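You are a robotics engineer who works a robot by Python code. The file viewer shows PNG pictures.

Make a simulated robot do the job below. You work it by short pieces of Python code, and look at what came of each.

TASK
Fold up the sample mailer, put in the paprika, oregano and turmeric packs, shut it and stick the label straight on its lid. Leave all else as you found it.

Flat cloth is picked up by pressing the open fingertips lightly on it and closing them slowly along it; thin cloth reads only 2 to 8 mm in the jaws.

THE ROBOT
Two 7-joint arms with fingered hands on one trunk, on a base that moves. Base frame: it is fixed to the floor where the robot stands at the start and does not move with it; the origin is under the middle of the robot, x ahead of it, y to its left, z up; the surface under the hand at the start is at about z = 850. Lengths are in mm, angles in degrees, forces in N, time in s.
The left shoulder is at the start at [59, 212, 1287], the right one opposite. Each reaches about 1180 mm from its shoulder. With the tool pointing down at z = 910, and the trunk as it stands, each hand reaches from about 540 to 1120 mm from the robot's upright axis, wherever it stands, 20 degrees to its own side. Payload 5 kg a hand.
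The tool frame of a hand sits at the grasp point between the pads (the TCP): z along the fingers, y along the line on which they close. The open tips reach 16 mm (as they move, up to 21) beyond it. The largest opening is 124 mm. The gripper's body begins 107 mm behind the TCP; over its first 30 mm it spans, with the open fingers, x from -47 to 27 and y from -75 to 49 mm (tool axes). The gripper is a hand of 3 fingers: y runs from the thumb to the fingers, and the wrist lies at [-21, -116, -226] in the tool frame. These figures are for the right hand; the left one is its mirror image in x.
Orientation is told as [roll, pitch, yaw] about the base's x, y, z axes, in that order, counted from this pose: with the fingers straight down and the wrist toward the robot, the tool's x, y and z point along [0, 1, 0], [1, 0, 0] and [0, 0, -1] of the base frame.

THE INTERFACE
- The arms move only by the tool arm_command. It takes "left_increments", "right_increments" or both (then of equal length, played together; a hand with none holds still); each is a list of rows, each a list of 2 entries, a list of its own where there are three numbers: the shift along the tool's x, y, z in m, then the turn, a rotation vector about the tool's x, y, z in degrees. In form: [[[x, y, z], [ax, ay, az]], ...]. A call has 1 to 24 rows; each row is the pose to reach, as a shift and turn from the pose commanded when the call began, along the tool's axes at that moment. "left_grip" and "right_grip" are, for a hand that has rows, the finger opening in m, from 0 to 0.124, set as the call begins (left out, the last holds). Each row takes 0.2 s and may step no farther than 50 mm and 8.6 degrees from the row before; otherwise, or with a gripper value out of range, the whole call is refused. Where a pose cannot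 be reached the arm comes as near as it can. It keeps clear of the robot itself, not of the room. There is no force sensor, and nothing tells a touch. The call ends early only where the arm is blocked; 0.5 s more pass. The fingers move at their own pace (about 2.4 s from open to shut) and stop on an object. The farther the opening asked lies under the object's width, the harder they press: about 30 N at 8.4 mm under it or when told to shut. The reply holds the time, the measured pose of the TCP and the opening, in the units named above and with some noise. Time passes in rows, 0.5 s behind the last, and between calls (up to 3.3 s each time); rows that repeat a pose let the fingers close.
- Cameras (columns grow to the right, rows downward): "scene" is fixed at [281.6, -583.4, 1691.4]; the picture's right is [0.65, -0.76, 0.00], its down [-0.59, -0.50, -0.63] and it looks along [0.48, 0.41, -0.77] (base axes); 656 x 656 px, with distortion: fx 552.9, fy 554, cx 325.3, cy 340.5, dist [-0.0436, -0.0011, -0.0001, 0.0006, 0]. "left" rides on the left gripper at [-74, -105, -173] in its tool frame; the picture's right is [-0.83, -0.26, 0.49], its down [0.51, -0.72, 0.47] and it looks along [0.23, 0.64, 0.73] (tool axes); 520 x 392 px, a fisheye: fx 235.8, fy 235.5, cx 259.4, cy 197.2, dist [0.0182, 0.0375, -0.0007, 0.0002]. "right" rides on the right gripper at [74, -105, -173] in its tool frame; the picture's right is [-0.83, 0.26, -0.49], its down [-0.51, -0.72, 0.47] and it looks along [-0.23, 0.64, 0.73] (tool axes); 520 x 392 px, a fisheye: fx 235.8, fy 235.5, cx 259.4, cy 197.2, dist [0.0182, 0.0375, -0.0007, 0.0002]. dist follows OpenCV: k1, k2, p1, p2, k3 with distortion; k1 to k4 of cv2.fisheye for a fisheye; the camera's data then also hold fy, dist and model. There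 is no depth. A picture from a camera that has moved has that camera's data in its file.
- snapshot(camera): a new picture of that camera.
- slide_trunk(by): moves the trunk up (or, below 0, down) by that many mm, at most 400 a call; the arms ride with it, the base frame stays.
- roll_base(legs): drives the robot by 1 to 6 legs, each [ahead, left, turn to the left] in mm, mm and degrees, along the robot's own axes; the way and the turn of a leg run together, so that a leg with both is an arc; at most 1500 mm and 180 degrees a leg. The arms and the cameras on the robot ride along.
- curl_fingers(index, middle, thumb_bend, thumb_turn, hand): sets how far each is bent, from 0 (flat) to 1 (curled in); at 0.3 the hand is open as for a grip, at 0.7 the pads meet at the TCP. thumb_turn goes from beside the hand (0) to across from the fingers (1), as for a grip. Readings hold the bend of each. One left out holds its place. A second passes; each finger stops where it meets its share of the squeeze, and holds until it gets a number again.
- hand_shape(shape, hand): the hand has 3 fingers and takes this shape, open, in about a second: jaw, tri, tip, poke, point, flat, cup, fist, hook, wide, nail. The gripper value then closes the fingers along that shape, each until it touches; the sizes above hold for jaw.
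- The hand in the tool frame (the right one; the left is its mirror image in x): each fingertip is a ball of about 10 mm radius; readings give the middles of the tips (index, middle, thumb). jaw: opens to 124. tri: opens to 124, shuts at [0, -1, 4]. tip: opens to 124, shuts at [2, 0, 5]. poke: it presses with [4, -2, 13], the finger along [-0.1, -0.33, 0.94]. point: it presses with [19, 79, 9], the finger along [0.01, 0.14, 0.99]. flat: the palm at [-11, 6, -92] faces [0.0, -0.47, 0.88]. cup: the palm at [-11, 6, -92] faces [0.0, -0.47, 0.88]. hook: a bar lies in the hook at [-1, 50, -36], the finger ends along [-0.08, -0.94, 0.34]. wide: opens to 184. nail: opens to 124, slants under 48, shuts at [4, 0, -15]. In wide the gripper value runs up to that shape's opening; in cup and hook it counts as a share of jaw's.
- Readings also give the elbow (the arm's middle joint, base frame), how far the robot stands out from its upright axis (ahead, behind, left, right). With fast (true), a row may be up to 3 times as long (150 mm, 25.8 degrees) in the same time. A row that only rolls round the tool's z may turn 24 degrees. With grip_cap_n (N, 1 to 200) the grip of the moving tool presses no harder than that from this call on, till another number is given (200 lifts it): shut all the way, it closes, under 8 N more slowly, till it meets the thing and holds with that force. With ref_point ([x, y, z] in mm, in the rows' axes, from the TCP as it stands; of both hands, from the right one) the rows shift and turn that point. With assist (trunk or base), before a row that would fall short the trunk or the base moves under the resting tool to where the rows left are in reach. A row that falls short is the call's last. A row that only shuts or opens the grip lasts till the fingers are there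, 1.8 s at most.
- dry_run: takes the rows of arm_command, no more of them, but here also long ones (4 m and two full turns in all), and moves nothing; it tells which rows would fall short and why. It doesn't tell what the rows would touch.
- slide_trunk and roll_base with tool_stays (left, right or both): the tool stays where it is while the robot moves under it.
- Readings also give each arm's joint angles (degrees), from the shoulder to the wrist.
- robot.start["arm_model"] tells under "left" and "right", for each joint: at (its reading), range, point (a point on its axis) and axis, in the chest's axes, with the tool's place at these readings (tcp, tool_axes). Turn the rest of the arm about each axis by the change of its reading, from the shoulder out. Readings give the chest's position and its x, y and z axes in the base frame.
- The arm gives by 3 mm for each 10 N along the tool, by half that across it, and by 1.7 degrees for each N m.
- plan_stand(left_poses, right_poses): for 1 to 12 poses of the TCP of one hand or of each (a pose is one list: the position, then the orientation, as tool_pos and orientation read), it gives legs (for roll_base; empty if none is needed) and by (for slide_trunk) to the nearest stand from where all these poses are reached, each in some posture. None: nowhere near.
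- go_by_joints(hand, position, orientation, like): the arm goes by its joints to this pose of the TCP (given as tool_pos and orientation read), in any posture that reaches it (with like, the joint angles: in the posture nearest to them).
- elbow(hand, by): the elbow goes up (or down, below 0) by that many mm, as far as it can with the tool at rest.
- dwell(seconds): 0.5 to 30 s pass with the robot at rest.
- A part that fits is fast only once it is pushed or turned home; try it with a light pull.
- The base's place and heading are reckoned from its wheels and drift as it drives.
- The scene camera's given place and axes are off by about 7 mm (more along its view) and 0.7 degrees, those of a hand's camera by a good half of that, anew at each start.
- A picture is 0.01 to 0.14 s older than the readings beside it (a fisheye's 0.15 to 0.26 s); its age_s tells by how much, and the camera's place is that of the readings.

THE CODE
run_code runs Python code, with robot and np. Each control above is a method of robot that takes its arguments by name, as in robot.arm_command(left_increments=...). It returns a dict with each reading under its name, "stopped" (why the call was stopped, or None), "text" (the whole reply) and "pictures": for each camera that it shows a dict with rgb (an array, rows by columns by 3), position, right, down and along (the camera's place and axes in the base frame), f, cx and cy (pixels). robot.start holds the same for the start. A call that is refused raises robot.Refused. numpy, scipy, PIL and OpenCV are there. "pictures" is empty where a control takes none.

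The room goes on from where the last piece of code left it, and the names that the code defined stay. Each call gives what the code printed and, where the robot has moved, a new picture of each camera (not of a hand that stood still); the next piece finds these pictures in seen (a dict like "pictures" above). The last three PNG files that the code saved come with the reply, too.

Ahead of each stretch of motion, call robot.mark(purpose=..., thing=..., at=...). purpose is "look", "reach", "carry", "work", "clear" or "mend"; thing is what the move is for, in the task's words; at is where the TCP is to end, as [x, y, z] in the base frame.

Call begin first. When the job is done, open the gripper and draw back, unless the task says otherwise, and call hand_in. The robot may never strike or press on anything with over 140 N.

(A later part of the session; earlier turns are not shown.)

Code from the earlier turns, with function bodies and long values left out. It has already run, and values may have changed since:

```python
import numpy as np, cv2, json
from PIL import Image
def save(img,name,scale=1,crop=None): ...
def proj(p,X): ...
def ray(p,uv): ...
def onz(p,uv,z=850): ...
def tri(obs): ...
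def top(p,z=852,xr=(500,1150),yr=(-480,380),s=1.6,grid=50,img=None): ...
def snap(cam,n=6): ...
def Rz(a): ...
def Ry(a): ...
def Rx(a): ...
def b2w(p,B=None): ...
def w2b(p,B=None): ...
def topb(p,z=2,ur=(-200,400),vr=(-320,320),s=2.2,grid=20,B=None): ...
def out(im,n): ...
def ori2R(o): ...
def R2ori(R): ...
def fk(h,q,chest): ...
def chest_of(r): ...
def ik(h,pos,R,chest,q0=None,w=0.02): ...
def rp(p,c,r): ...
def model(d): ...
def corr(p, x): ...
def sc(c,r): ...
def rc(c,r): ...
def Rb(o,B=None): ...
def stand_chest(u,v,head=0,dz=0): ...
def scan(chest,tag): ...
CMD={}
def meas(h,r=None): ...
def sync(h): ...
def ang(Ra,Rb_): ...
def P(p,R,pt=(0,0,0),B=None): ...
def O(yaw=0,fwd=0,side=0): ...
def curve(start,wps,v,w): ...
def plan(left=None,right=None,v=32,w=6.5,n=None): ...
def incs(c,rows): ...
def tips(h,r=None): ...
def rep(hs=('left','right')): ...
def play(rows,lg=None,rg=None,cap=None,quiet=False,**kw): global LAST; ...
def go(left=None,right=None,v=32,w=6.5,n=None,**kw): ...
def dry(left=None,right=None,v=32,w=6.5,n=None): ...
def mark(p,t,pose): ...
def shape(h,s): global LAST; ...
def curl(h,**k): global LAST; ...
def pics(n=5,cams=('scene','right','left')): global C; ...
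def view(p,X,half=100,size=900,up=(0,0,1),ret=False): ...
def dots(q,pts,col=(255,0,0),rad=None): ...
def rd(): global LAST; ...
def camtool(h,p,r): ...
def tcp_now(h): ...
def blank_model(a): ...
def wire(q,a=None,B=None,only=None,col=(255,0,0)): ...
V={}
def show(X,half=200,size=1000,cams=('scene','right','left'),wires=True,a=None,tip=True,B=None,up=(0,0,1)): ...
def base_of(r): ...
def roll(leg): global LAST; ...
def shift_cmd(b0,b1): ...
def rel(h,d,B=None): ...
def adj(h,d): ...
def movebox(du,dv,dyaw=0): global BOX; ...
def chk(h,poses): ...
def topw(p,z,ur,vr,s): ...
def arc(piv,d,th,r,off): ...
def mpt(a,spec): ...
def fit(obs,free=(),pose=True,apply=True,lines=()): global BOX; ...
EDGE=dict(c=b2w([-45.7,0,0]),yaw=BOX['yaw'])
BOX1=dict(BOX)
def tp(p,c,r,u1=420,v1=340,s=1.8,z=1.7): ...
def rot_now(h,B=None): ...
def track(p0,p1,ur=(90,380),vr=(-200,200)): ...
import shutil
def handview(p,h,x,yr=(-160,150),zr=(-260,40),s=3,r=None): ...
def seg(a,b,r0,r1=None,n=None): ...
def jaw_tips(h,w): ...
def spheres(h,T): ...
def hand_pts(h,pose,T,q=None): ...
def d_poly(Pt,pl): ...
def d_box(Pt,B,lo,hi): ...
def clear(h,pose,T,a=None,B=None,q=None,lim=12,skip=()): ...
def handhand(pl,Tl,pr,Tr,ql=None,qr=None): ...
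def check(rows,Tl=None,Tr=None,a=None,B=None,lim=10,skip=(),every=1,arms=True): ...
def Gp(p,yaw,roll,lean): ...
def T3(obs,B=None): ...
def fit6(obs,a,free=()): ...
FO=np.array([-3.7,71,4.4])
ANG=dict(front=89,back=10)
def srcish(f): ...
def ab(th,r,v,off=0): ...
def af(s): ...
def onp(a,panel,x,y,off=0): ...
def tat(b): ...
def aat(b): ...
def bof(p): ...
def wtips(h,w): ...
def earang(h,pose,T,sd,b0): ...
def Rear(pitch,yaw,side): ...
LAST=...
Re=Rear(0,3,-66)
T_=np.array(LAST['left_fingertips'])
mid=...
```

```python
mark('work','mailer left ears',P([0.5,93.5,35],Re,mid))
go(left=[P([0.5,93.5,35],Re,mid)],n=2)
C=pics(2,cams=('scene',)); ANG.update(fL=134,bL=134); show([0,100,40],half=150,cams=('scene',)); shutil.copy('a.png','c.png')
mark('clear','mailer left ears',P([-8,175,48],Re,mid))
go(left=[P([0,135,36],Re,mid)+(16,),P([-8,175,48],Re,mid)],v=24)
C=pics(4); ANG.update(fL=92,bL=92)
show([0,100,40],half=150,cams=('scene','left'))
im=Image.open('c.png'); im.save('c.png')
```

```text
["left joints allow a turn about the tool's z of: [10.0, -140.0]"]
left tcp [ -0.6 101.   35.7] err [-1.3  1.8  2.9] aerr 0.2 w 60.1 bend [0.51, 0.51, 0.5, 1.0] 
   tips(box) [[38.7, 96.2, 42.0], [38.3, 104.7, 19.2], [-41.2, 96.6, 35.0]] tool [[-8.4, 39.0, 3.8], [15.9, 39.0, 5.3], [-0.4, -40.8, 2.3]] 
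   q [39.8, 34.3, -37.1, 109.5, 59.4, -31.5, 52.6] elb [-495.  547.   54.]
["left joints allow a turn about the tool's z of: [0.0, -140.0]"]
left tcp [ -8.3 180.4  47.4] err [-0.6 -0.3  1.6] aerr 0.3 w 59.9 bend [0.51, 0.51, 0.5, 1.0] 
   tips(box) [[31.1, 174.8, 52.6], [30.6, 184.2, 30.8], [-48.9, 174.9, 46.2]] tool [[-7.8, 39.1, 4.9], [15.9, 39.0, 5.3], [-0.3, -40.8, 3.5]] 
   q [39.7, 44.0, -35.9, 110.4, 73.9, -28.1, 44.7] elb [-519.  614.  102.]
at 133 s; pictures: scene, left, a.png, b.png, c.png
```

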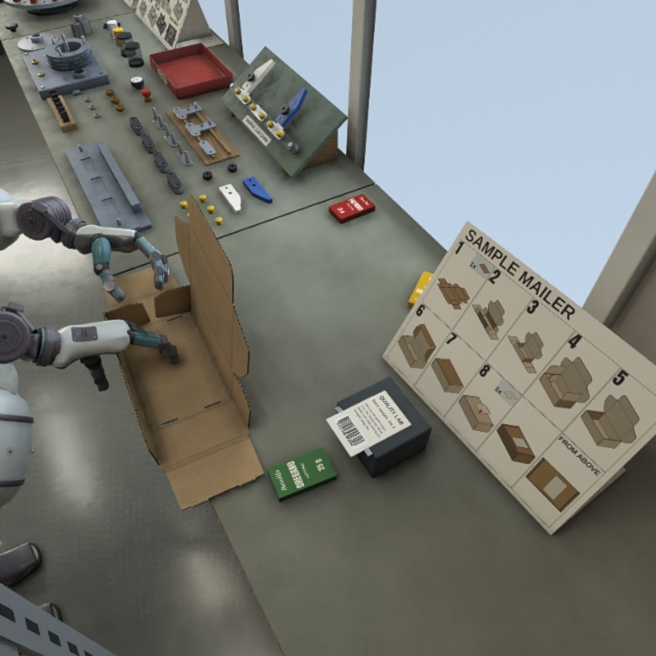

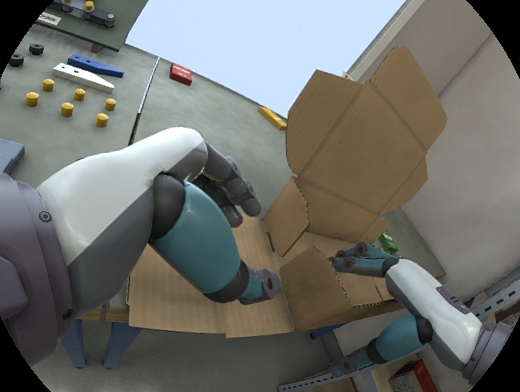

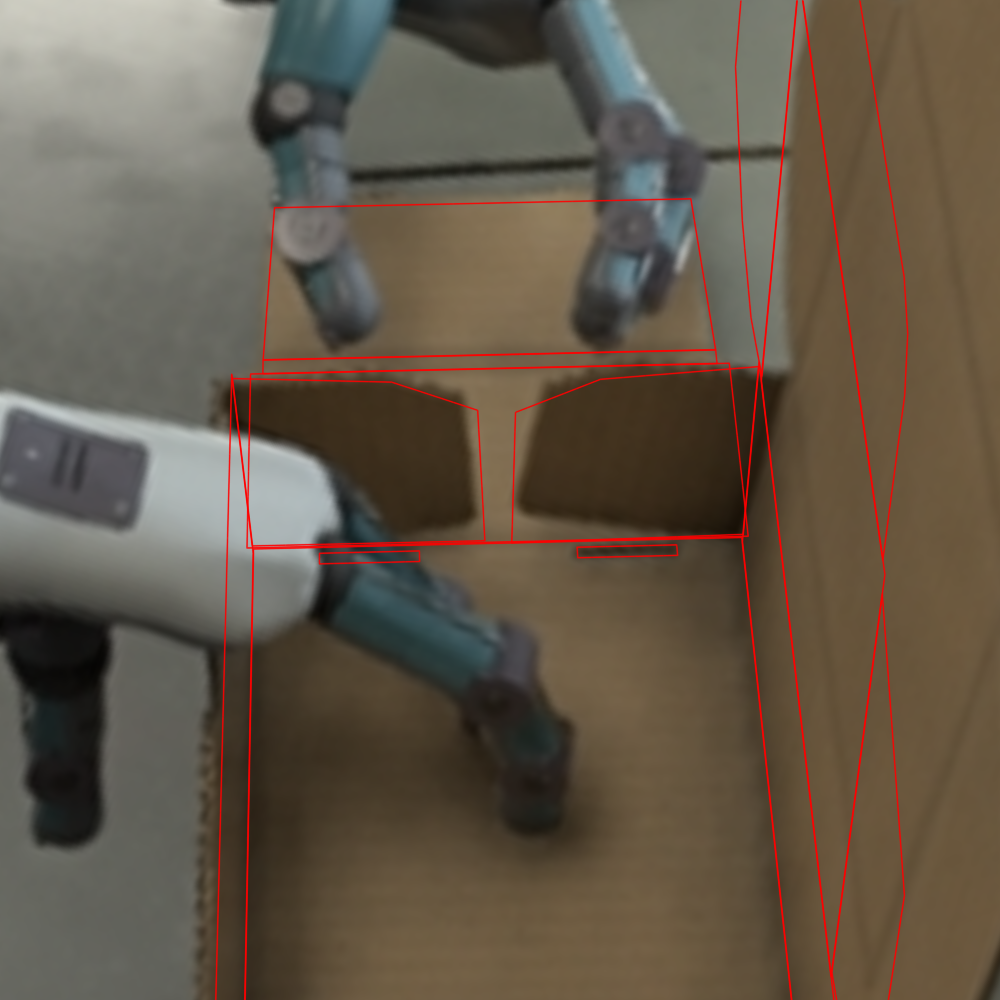

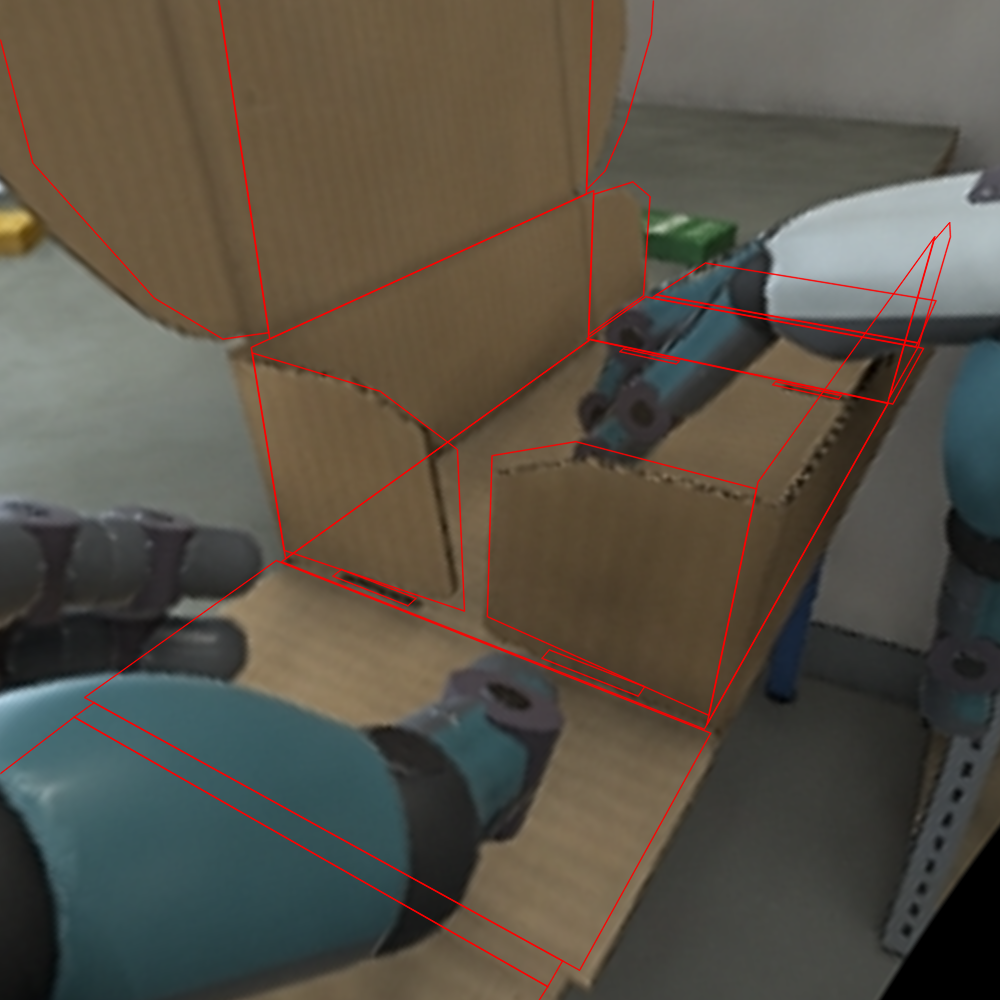

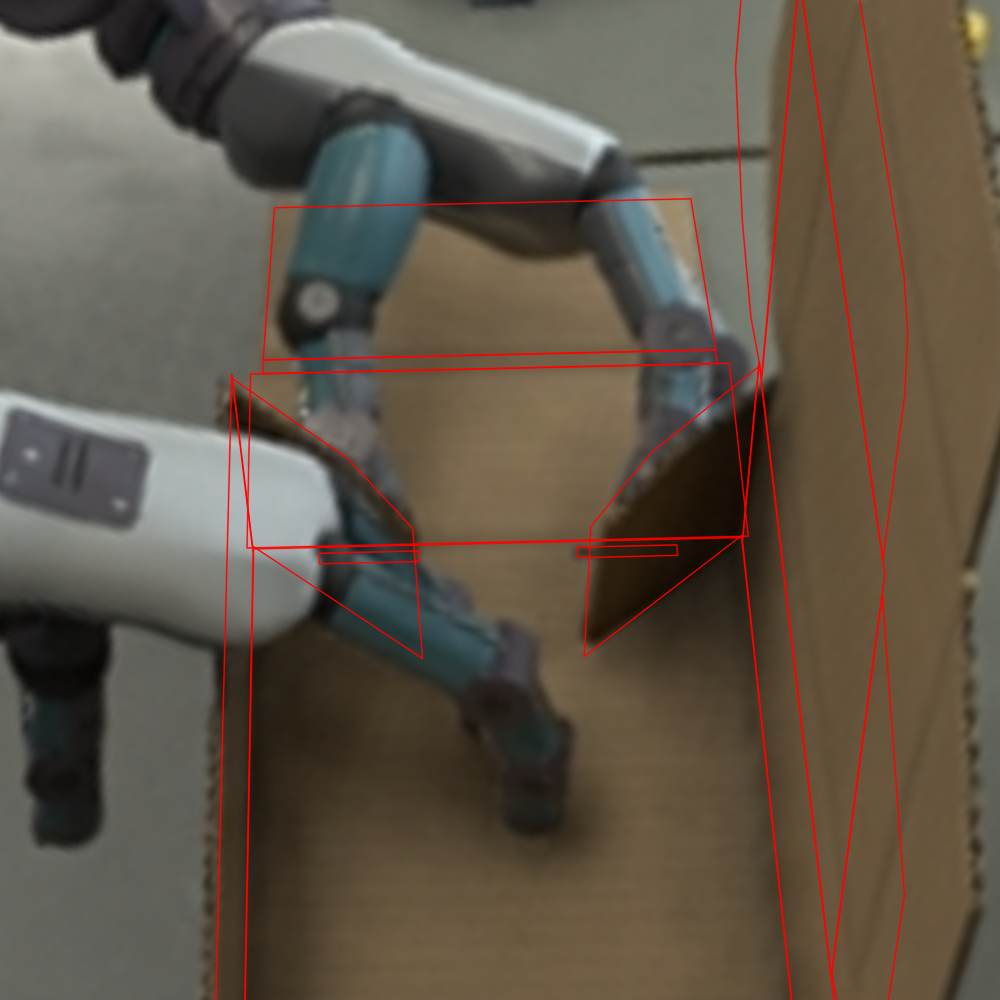

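```python
q=V['scene']
fit([(q,(518,507),('bL',1)),(q,(543,390),('bL',2)),(q,(788,372),('back',1)),(q,(476,520),('fL',1)),(q,(462,395),('fL',2)),(q,(216,380),('front',2))],free=('back','front','fL','bL'),pose=False)
print(mpt(ANG,('back',1)),mpt(ANG,('front',2)))
print('table edge in box', [w2b(b2w([0,v,0],EDGE)).round() for v in (-320,-190,-40,110,150,240)])
def side_pt(sg,g,r,u,off=11.3): return arc([u,119.5*sg,1.2],(0,sg),g,r,off)
def MTp(h,w): return jaw_tips(h,w)[1]
w0=110
path=[(0,64,-66,-50,75),(14,80,-60,-50,74),(30,115,-48,-52,70),(50,135,-36,-60,62),(70,140,-12,-77,53),(88,140,10,-90,46)]
ws=[110,110,110,100,80,66]
qq=np.array(LAST['left_joint angles'])
for (g,r,u,yw,L),w in zip(path,ws):
    T_=jaw_tips('left',w); p=P(side_pt(1,g,r,u),O(yw,L),T_[1]); a=dict(ANG); a['oL']=g
    qq,e=ik('left',*p,chest_of(LAST),qq); pts=fk('left',qq,chest_of(LAST))[2]
    print(g,round(e),qq.round(),'elb',w2b(pts[3]).round(),'wr',w2b(pts[5]).round(),w2b(p[0]+T_@p[1].T).round().tolist(),clear('left',p,T_,a,q=qq,lim=25)[:6])
for yw in (-4,-10):
    p=P([5,-18,11],O(yw,13),FO); qq,e=ik('right',*p,chest_of(LAST),np.array(LAST['right_joint angles'])); pts=fk('right',qq,chest_of(LAST))[2]
    print(yw,qq.round(),w2b(pts[3],BOX1).round())
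print(w2b(LAST['right_elbow'],BOX1))
```

```text
move [-0. -0.  0.] {'back': np.float64(81.9), 'front': np.float64(84.2), 'fL': np.float64(89.5), 'bL': np.float64(89.1)} res [2.4 2.2 2.8 2.1 0.9 1.6] []
[ 86.92380909 117.          77.72424711] [-83.78030457 117.          78.10745647]
table edge in box [array([ -26., -277.,    0.]), array([ -33., -147.,    0.]), array([-42.,   3.,   0.]), array([-50., 153.,   0.]), array([-52., 193.,   0.]), array([-57., 283.,   0.])]
0 0 [ 34.  45. -55.  93.  21.  49.  16.] elb [-560.  606.   87.] wr [-235.  394. -125.] [[-84.0, 168.0, -10.0], [-66.0, 183.0, -10.0], [-101.0, 201.0, -135.0]] [(-12, 'middle', 'oL'), (-10, 'middle', 'sL'), (-4, 'middle', 'iL'), (0, 'middle_tip', 'oL'), (2, 'index', 'oL'), (2, 'index_tip', 'oL')]
14 0 [ 34.  48. -54.  95.  22.  47.  18.] elb [-562.  623.  103.] wr [-230.  411. -101.] [[-78.0, 184.0, 10.0], [-60.0, 200.0, 10.0], [-96.0, 219.0, -115.0]] [(-10, 'middle', 'iL'), (-4, 'index', 'oL'), (-4, 'index_tip', 'oL'), (-4, 'middle', 'sL'), (0, 'middle', 'oL'), (0, 'middle_tip', 'oL')]
30 0 [ 38.  54. -55. 100.  22.  42.  23.] elb [-555.  659.  146.] wr [-215.  448.  -42.] [[-67.0, 210.0, 49.0], [-48.0, 225.0, 49.0], [-89.0, 252.0, -72.0]] [(-9, 'index', 'iL'), (-7, 'index_tip', 'iL'), (-6, 'middle', 'iL'), (0, 'middle_tip', 'iL'), (7, 'index_tip', 'sL'), (13, 'index_tip', 'oL')]
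50 0 [ 51.  60. -63. 106.  15.  35.  38.] elb [-518.  694.  211.] wr [-174.  466.   50.] [[-57.0, 203.0, 97.0], [-36.0, 215.0, 97.0], [-79.0, 258.0, -7.0]] [(-12, 'index', 'iL'), (-9, 'index_tip', 'iL'), (-4, 'middle', 'iL'), (0, 'middle_tip', 'iL'), (13, 'thumb_tip', 'table'), (17, 'thumb', 'table')]
70 0 [ 76.  57. -79. 100.  -4.  42.  66.] elb [-423.  688.  269.] wr [-70. 456. 135.] [[-35.0, 173.0, 129.0], [-12.0, 178.0, 129.0], [-41.0, 234.0, 50.0]] [(-6, 'index', 'iL'), (-5, 'index_tip', 'iL'), (-2, 'middle', 'iL'), (0, 'middle_tip', 'iL')]
88 0 [ 89.  49. -87.  92. -14.  51.  78.] elb [-340.  650.  301.] wr [ 16. 412. 187.] [[-14.0, 136.0, 141.0], [10.0, 136.0, 141.0], [-6.0, 196.0, 80.0]] [(0, 'index_tip', 'iL'), (0, 'middle_tip', 'iL'), (1, 'index', 'iL'), (1, 'middle', 'iL')]
-4 [ 30.  30. -34. 133. -10. -88.  52.] [-486. -373.   19.]
-10 [ 31.  26. -35. 132. -15. -93.  54.] [-481. -342.    6.]
[-483.26343417 -335.12414941    0.8       ]
at 133 s; pictures: none, as the robot has not moved
```

```python
def flapsim(h,rows_,wfun,sd,g0=0):
    g=g0; N=len(rows_); qq=np.array(LAST[h+'_joint angles'])
    for i,p in enumerate(rows_):
        T_=jaw_tips(h,wfun(i)); D=hand_pts(h,p,T_); parts=('index','index_tip','middle','middle_tip')
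        def dist(g):
            a=dict(ANG); a['o'+sd]=g; M=blank_model(a); res=[]
            for e in ('o','s','i'):
                pl=b2w(M[e+sd])
                for k in parts:
                    d=d_poly(D[k][:,:3],pl)-D[k][:,3]; j=d.argmin(); res.append((d[j],k,e,w2b(D[k][j,:3]).round().tolist()))
            return min(res)
        while dist(g)[0]<1.2 and g<120: g+=1
        a=dict(ANG); a['o'+sd]=g; d=dist(g)
        print(i,'g',g,round(d[0]),d[1:],[c for c in clear(h,p,T_,a,lim=12) if not(c[1] in parts and c[2][0] in 'osi' and c[2][1]==sd)][:3])
FMw=lambda h,w:(jaw_tips(h,w)[0]+jaw_tips(h,w)[1])/2
w0=110; FM=FMw('left',w0)
Rstart=O(-35,82)
pre=P([-105,185,-24],Rstart,FM); st=P([-73,180,-22],Rstart,FM)
Lt=[P([-95,215,70],Rx(-42)@O(-12,28),FM),P([-128,200,20],Rx(-15)@O(-27,62),FM),pre,st+(12,)]
rowsT=plan(left=Lt,v=30,w=7)
check(rowsT,Tl=jaw_tips('left',w0),lim=12)
print(dry(left=Lt,v=30,w=7))
keep=CMD['left']; CMD['left']=st
La=[P(side_pt(1,g,r,u,of),O(yw,L),FM) for g,r,u,of,yw,L in [(12,68,-68,18,-36,82),(30,105,-56,17,-42,76),(50,132,-42,16,-55,65),(70,140,-18,13,-75,54),(88,140,0,11.5,-90,46)]]
rowsA=plan(left=La,v=18,w=6); CMD['left']=keep
NA=len(rowsA['left'])
flapsim('left',[st]+rowsA['left'],lambda i:110-44*np.clip((i-(NA-7))/6,0,1),'L')
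```

```text
15  l:[(6, 'middle', 'oL'), (8, 'middle', 'iL'), (8, 'middle', 'sL'), (12, 'middle_tip', 'table')]
16  l:[(2, 'middle', 'oL'), (3, 'middle', 'iL'), (3, 'middle', 'sL'), (4, 'middle_tip', 'table')]
17 rows checked; q end {'left': [14.0, 24.0, -25.0, 91.0, -2.0, 49.0, 23.0]}
17 rows: every row is in reach
left fingertips at the last pose, as now bent (base frame): [[561.0, 221.0, 805.0], [582.0, 234.0, 805.0], [562.0, 236.0, 726.0]]
None
0 g 0 2 ('middle', 'o', [-80.0, 200.0, -12.0]) [(4, 'middle_tip', 'table'), (11, 'middle', 'table')]
1 g 8 1 ('middle', 'i', [-77.0, 206.0, -0.0]) [(1, 'middle_tip', 'table'), (7, 'middle', 'table')]
2 g 16 2 ('middle', 'i', [-73.0, 213.0, 13.0]) [(-3, 'middle_tip', 'table'), (6, 'middle', 'table')]
3 g 22 2 ('index', 'o', [-77.0, 198.0, 18.0]) [(6, 'middle_tip', 'table')]
4 g 27 2 ('index', 'i', [-80.0, 214.0, 35.0]) []
5 g 33 2 ('index', 'i', [-75.0, 220.0, 50.0]) []
6 g 40 2 ('index', 'i', [-70.0, 222.0, 68.0]) []
7 g 46 1 ('index', 'i', [-66.0, 222.0, 87.0]) []
8 g 51 2 ('index_tip', 'i', [-52.0, 210.0, 92.0]) [(12, 'thumb_tip', 'table')]
9 g 55 2 ('index', 'i', [-55.0, 216.0, 115.0]) [(3, 'thumb_tip', 'table'), (7, 'thumb', 'table')]
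10 g 60 2 ('index', 'i', [-47.0, 208.0, 125.0]) [(2, 'thumb_tip', 'table'), (8, 'thumb', 'table')]
11 g 65 3 ('index', 'i', [-39.0, 198.0, 132.0]) []
12 g 69 3 ('index', 'i', [-32.0, 188.0, 137.0]) []
13 g 73 2 ('index', 'i', [-26.0, 177.0, 140.0]) []
14 g 77 2 ('index', 'i', [-19.0, 166.0, 141.0]) []
15 g 82 2 ('middle', 'i', [12.0, 154.0, 146.0]) []
at 133 s; pictures: scene
```

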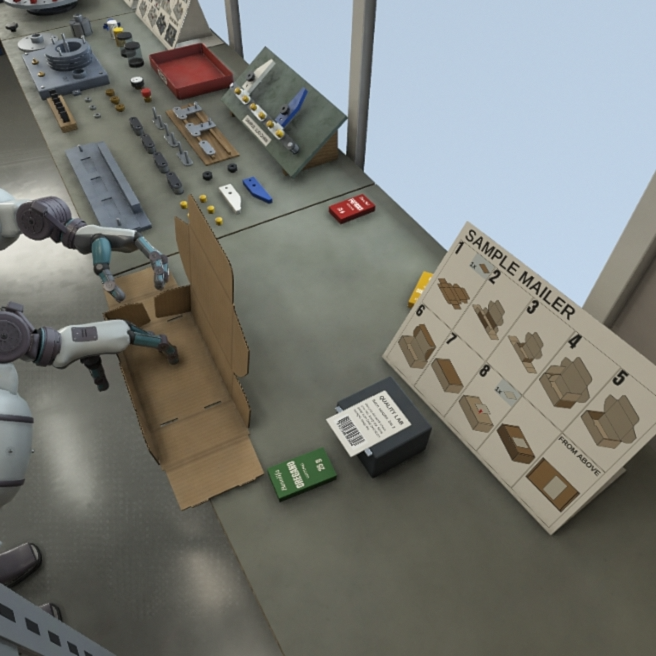

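```python
pre=P([-105,172,-25],Rstart,FM); st=P([-74,167,-24],Rstart,FM)
Lt=[P([-90,205,72],Rx(-42)@O(-12,28),FM),P([-128,190,20],Rx(-15)@O(-27,62),FM),pre,st+(12,)]
Rn=rot_now('right'); Rhold=O(-7,13); ftc=w2b(CMD['right'][0]+CMD['right'][1]@FO); print(ftc)
Rw=[P([ftc[0],ftc[1],14],Rn,FO)+(10,),P([ftc[0],ftc[1]-8,23],Rn,FO)+(10,),P([4,-14,23],Rhold,FO)+(10,),P([4,-20,13],Rhold,FO)+(8,),P([4,-20,-1],Rhold,FO)+(5,)]
rows=plan(left=Lt,right=Rw,v=30,w=7)
check(rows,Tl=jaw_tips('left',w0),lim=12,skip=('base','front'),every=2)
```

```text
[ 0.31772322 16.95243679 -1.        ]
0  r:[(-5, 'middle_tip', 'table'), (-4, 'index_tip', 'table'), (4, 'index', 'table'), (5, 'middle', 'table')]
2  r:[(5, 'middle_tip', 'table'), (6, 'index_tip', 'table')]
10  r:[(3, 'middle_tip', 'table'), (4, 'index_tip', 'table')]
12  r:[(-3, 'index_tip', 'table'), (-3, 'middle_tip', 'table'), (6, 'index', 'table'), (6, 'middle', 'table')]
14  l:[(8, 'middle', 'oL')] r:[(-8, 'index_tip', 'table'), (-8, 'middle_tip', 'table'), (1, 'index', 'table'), (2, 'middle', 'table')]
15  l:[(3, 'middle', 'oL'), (6, 'middle_tip', 'table'), (8, 'middle', 'sL'), (12, 'middle', 'iL')] r:[(-10, 'middle_tip', 'table'), (-9, 'index_tip', 'table'), (-1, 'index', 'table'), (0, 'middle', 'table')]
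16 rows checked; q end {'left': [14.0, 23.0, -26.0, 91.0, -2.0, 48.0, 21.0], 'right': [29.0, 29.0, -35.0, 132.0, -13.0, -89.0, 53.0]}
at 133 s; pictures: none, as the robot has not moved
```

```python
mark('reach','mailer left side wall',st)
play(rows,lg=w0)
C=pics(4)
show([-50,170,0],half=130)
```

```text
["left joints allow a turn about the tool's z of: [180.0, -70.0]", "right joints allow a turn about the tool's z of: [90.0, -300.0]"]
left tcp [-87.9 173.6 -86.6] err [-0.4  1.4  1.1] aerr 0.1 w 108.7 bend [0.35, 0.35, 0.35, 0.98] 
   tips(box) [[-80.8, 159.3, -22.6], [-68.0, 179.4, -23.8], [-92.8, 176.0, -152.7]] tool [[-7.7, 65.3, 5.1], [16.1, 64.0, 4.2], [-0.7, -66.2, 3.7]] 
   q [13.0, 20.5, -22.2, 90.7, -7.2, 48.6, 25.2] elb [-677.  432.  -16.]
right tcp [-66.2  -8.4  -4.9] err [-1.  -0.6  7.8] aerr 2.3 w 121.8 bend [0.3, 0.29, 0.3, 0.97] 
   tips(box) [[4.2, -8.2, 10.2], [3.1, -32.0, 11.0], [-135.1, 0.6, -26.1]] tool [[8.8, 71.3, 3.8], [-15.0, 73.3, 3.6], [0.4, -72.6, 2.1]] 
   q [29.0, 29.0, -35.6, 132.4, -15.1, -88.6, 54.1] elb [-469. -343.   13.]
at 136 s; pictures: scene, right, left, a.png, b.png, c.png
```

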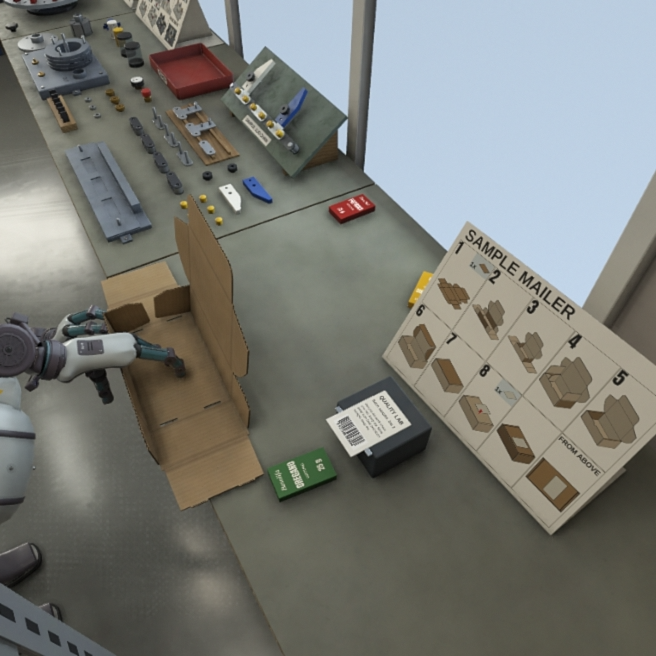

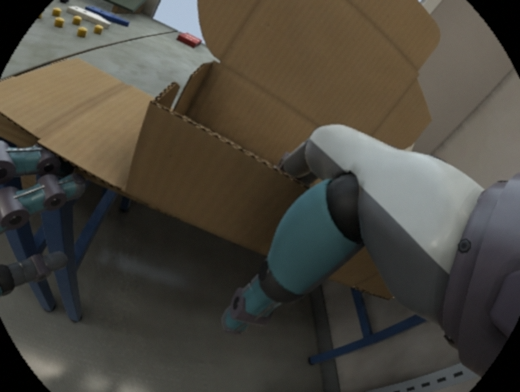

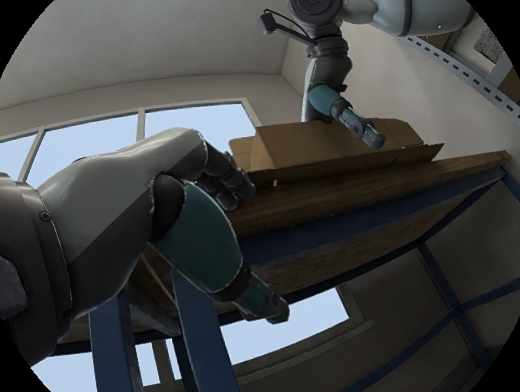

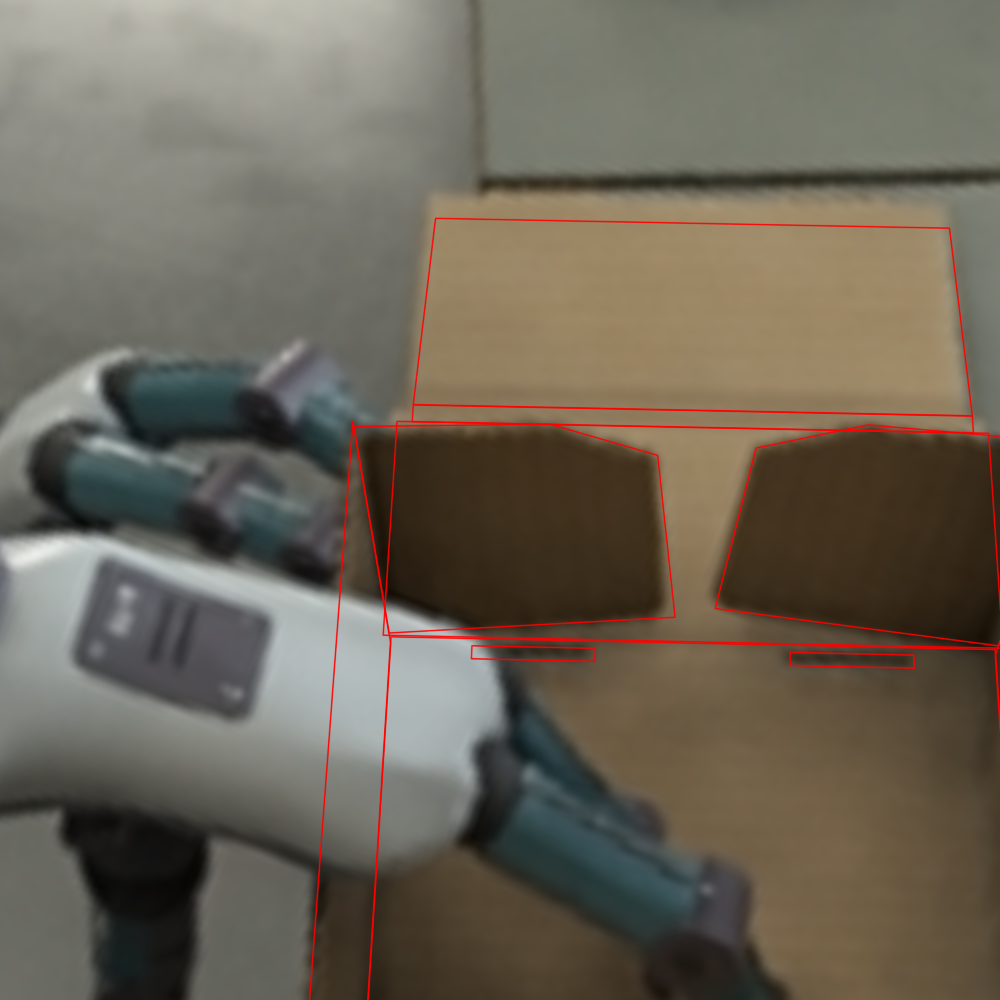

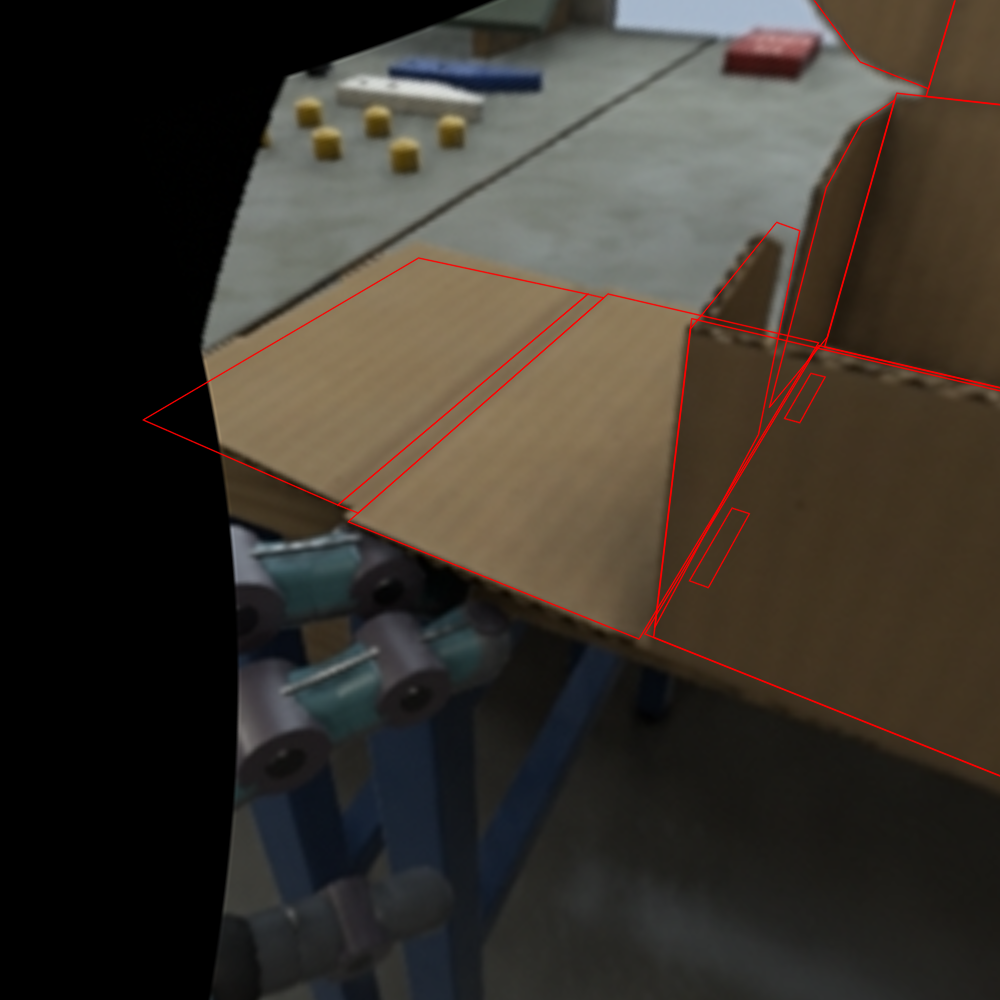

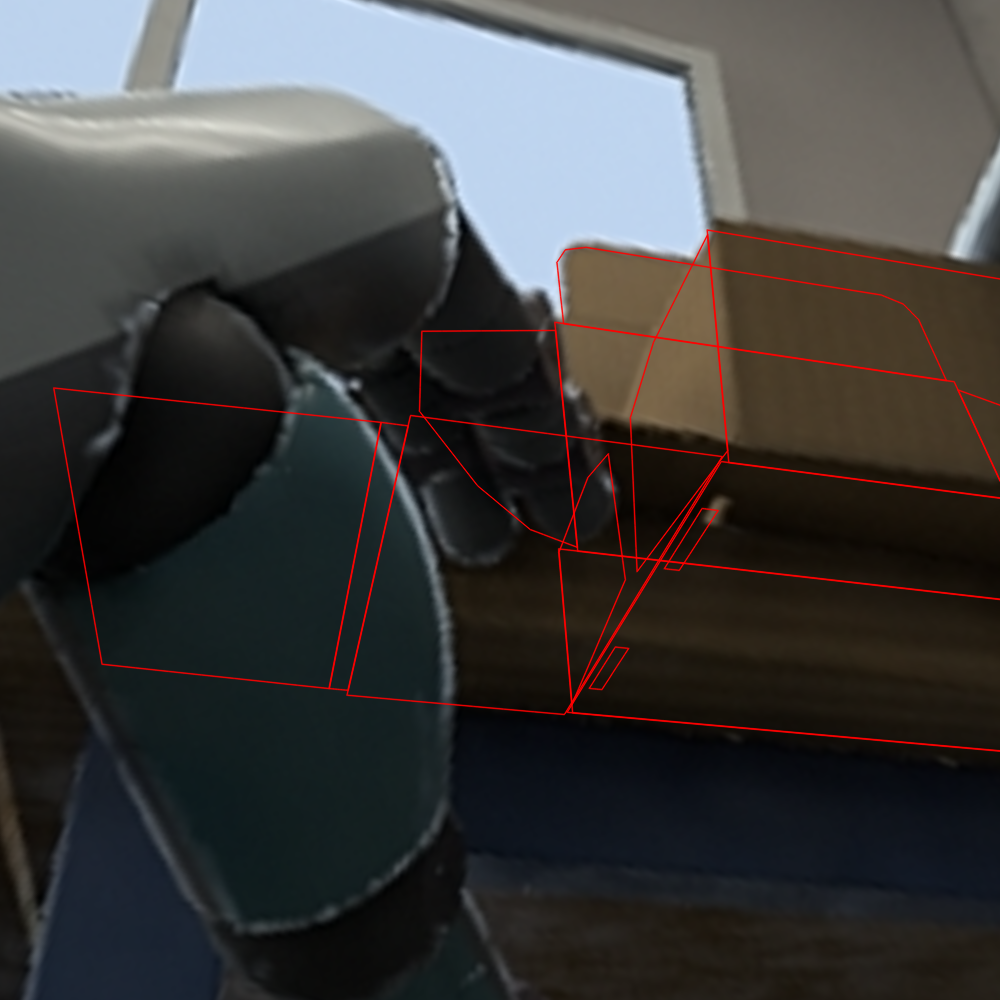

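```python
La=[P([-73.5,168,-5],O(-35,82),FM),P([-72,175,14],O(-35,81),FM),P([-61,196,37],O(-39,78),FM),P([-50,211,68],O(-46,73),FM)]
rowsA=plan(left=La,v=16,w=6)
flapsim('left',rowsA['left'],lambda i:110,'L')
FM66=FMw('left',66)
keep=CMD['left']; CMD['left']=La[-1]
Lb=[P(side_pt(1,g,r,u,of),O(yw,L),FM66) for g,r,u,of,yw,L in [(54,128,-42,17,-56,65),(72,138,-18,13,-75,54),(88,140,0,11.5,-90,46)]]
rowsB=plan(left=Lb,v=18,w=6); CMD['left']=keep
flapsim('left',rowsB['left'],lambda i:max(110-10*(i+1),66),'L',35)
```

```text
0 g 9 2 ('middle', 'o', [-81.0, 188.0, -2.0]) [(6, 'middle_tip', 'table')]
1 g 20 2 ('index_tip', 'o', [-80.0, 160.0, 2.0]) [(5, 'middle_tip', 'table')]
2 g 32 1 ('index_tip', 'o', [-79.0, 166.0, 15.0]) [(11, 'middle_tip', 'table')]
3 g 36 2 ('index', 'o', [-81.0, 180.0, 30.0]) []
4 g 38 2 ('index', 's', [-75.0, 191.0, 40.0]) []
5 g 41 2 ('index', 'i', [-77.0, 203.0, 56.0]) []
6 g 44 2 ('index', 'i', [-73.0, 209.0, 67.0]) []
7 g 46 2 ('index', 'i', [-70.0, 213.0, 78.0]) []
0 g 50 2 ('index', 'i', [-67.0, 212.0, 90.0]) []
1 g 54 2 ('index', 'i', [-63.0, 211.0, 103.0]) [(8, 'thumb_tip', 'table')]
2 g 58 3 ('index', 'i', [-58.0, 208.0, 114.0]) [(6, 'thumb_tip', 'table')]
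3 g 61 3 ('index', 'i', [-53.0, 204.0, 123.0]) []
4 g 65 2 ('index', 'i', [-46.0, 196.0, 132.0]) []
5 g 70 1 ('index', 'i', [-38.0, 185.0, 142.0]) []
6 g 75 2 ('index', 'i', [-30.0, 174.0, 149.0]) []
7 g 80 3 ('index', 'i', [-24.0, 162.0, 154.0]) []
8 g 84 1 ('index_tip', 'i', [-17.0, 147.0, 138.0]) []
9 g 89 3 ('index_tip', 'i', [-12.0, 136.0, 141.0]) []
at 136 s; pictures: none, as the robot has not moved
```

```python
La=[P([-73.5,170,-6],Rx(8)@O(-35,82),FM),P([-71,179,12],Rx(19)@O(-35,82),FM),P([-58,198,34],Rx(28)@O(-35,82),FM),P([-45,212,64],Rx(33)@O(-40,82),FM)]
rowsA=plan(left=La,v=16,w=6)
flapsim('left',rowsA['left'],lambda i:110,'L')
keep=CMD['left']; CMD['left']=La[-1]
Lb=[P(side_pt(1,g,r,u,of),Rx(ro)@O(yw,L),FM66) for g,r,u,of,ro,yw,L in [(54,128,-30,15,30,-55,80),(72,138,-12,12.5,17,-75,67),(88,140,0,11.5,0,-90,46)]]
rowsB=plan(left=Lb,v=18,w=6); CMD['left']=keep
flapsim('left',rowsB['left'],lambda i:max(110-10*(i+1),66),'L',35)
allr={'left':rowsA['left']+rowsB['left']}
check(allr,Tl=jaw_tips('left',90),a=False,lim=20,every=2)
```

```text
0 g 9 2 ('middle', 'o', [-81.0, 188.0, -2.0]) [(6, 'middle_tip', 'table')]
1 g 18 1 ('middle', 'o', [-81.0, 189.0, 10.0]) [(5, 'middle_tip', 'table')]
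2 g 26 2 ('middle', 'o', [-80.0, 193.0, 21.0]) [(7, 'middle_tip', 'table')]
3 g 31 2 ('middle', 's', [-77.0, 197.0, 32.0]) []
4 g 34 2 ('middle', 'i', [-72.0, 205.0, 42.0]) []
5 g 37 2 ('index', 'o', [-79.0, 194.0, 39.0]) []
6 g 40 2 ('index', 'i', [-74.0, 200.0, 50.0]) [(5, 'thumb_tip', 'table')]
7 g 43 3 ('index', 'i', [-70.0, 205.0, 61.0]) [(0, 'thumb_tip', 'table'), (8, 'thumb', 'table')]
8 g 45 2 ('index', 'i', [-66.0, 209.0, 70.0]) [(-5, 'thumb_tip', 'table'), (3, 'thumb', 'table')]
0 g 50 3 ('index', 'i', [-62.0, 208.0, 83.0]) [(-9, 'thumb_tip', 'table'), (-2, 'thumb', 'table')]
1 g 54 2 ('index', 'i', [-57.0, 206.0, 96.0]) [(-12, 'thumb_tip', 'table'), (-6, 'thumb', 'table')]
2 g 58 2 ('index', 'i', [-51.0, 203.0, 107.0]) [(6, 'thumb_tip', 'table'), (11, 'thumb', 'table')]
3 g 62 3 ('index', 'i', [-45.0, 199.0, 117.0]) []
4 g 66 3 ('index', 'i', [-39.0, 192.0, 128.0]) []
5 g 71 4 ('index', 'i', [-33.0, 184.0, 138.0]) []
6 g 75 3 ('index', 'i', [-27.0, 174.0, 147.0]) []
7 g 80 3 ('index', 'i', [-22.0, 162.0, 153.0]) []
8 g 84 2 ('index', 'i', [-17.0, 150.0, 157.0]) []
9 g 89 3 ('index_tip', 'i', [-12.0, 136.0, 141.0]) []
0  l:[(7, 'middle_tip', 'table'), (13, 'middle', 'table')]
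2  l:[(5, 'middle_tip', 'table'), (13, 'middle', 'table'), (19, 'index_tip', 'table')]
4  l:[(11, 'middle_tip', 'table'), (14, 'index_tip', 'table')]
6  l:[(3, 'thumb_tip', 'table'), (11, 'thumb', 'table')]
8  l:[(-6, 'thumb_tip', 'table'), (1, 'thumb', 'table')]
10  l:[(-12, 'thumb_tip', 'table'), (-6, 'thumb', 'table')]
12  l:[(15, 'thumb_tip', 'table')]
19 rows checked; q end {'left': [76.0, 46.0, -67.0, 92.0, -30.0, 55.0, 90.0]}
at 136 s; pictures: none, as the robot has not moved
```

```python
La=[P([-73.5,170,-6],Rx(8)@O(-35,82),FM),P([-71,179,12],Rx(19)@O(-35,81),FM),P([-60,198,34],Rx(28)@O(-35,77),FM),P([-48,212,64],Rx(36)@O(-37,71),FM)]
rowsA=plan(left=La,v=16,w=6)
flapsim('left',rowsA['left'],lambda i:110,'L')
keep=CMD['left']; CMD['left']=La[-1]
Lb=[P(side_pt(1,g,r,u,of),Rx(ro)@O(yw,L),FM66) for g,r,u,of,ro,yw,L in [(54,126,-39,15,38,-45,70),(72,136,-18,12.5,22,-70,66),(88,140,0,11.5,0,-90,46)]]
rowsB=plan(left=Lb,v=18,w=6); CMD['left']=keep
flapsim('left',rowsB['left'],lambda i:max(110-10*(i+1),66),'L',35)
```

```text
0 g 9 2 ('middle', 'o', [-81.0, 188.0, -2.0]) [(6, 'middle_tip', 'table')]
1 g 19 1 ('middle', 'o', [-81.0, 189.0, 11.0]) [(5, 'middle_tip', 'table')]
2 g 27 2 ('middle', 'o', [-79.0, 193.0, 22.0]) [(7, 'middle_tip', 'table')]
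3 g 32 2 ('middle', 's', [-76.0, 198.0, 34.0]) []
4 g 35 2 ('middle', 'i', [-71.0, 205.0, 44.0]) []
5 g 39 3 ('middle', 'i', [-74.0, 215.0, 58.0]) []
6 g 42 2 ('middle', 'i', [-76.0, 222.0, 74.0]) []
7 g 45 2 ('middle', 'i', [-78.0, 228.0, 91.0]) []
8 g 48 2 ('middle', 'i', [-74.0, 229.0, 101.0]) []
0 g 53 1 ('middle', 'i', [-69.0, 224.0, 116.0]) []
1 g 59 2 ('index', 'i', [-72.0, 201.0, 108.0]) []
2 g 64 3 ('index', 'i', [-73.0, 198.0, 125.0]) []
3 g 66 2 ('index', 'i', [-67.0, 195.0, 135.0]) []
4 g 68 1 ('index', 'i', [-60.0, 193.0, 144.0]) []
5 g 71 1 ('index', 'i', [-42.0, 180.0, 134.0]) []
6 g 75 4 ('index', 'i', [-36.0, 174.0, 141.0]) []
7 g 78 3 ('index', 'i', [-30.0, 166.0, 148.0]) []
8 g 82 3 ('index', 'i', [-24.0, 157.0, 153.0]) []
9 g 85 2 ('index', 'i', [-18.0, 147.0, 157.0]) []
10 g 89 3 ('index_tip', 'i', [-12.0, 136.0, 141.0]) []
at 136 s; pictures: none, as the robot has not moved
```

```python
mark('work','mailer left side wall',Lb[-1])
play(rowsA,quiet=True)
play(rowsB,lg=66)
rep(['right'])
C=pics(4); ANG.update(oL=84,sL=4,iL=4)
show([0,115,80],half=160)
```

```text
["left joints allow a turn about the tool's z of: [80.0, -80.0]"]
["left joints allow a turn about the tool's z of: [360.0, -260.0]"]
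left tcp [ -4.1 169.5 113.2] err [-0.6  0.2 -0.1] aerr 0.2 w 65.9 bend [0.49, 0.48, 0.49, 1.0] 
   tips(box) [[-12.9, 135.5, 141.6], [10.4, 135.6, 140.3], [-4.8, 197.3, 78.5]] tool [[-8.9, 44.1, 4.6], [14.4, 43.1, 5.4], [-0.7, -44.2, 4.3]] 
   q [92.5, 48.7, -91.5, 91.6, -10.3, 50.9, 75.2] elb [-329.  651.  316.]
right tcp [-63.5  -7.5  -2.5] err [ 1.7  0.2 10.2] aerr 2.5 w 122.4 bend [0.3, 0.3, 0.3, 0.97] 
   tips(box) [[6.8, -7.4, 12.9], [5.0, -31.7, 12.1], [-132.3, 1.4, -23.9]] tool [[8.8, 71.3, 3.8], [-15.6, 72.2, 4.9], [0.4, -72.6, 2.1]] 
   q [29.1, 29.1, -35.6, 132.2, -15.2, -88.3, 54.1] elb [-467. -344.   14.]
at 142 s; pictures: scene, left, a.png, b.png, c.png
```

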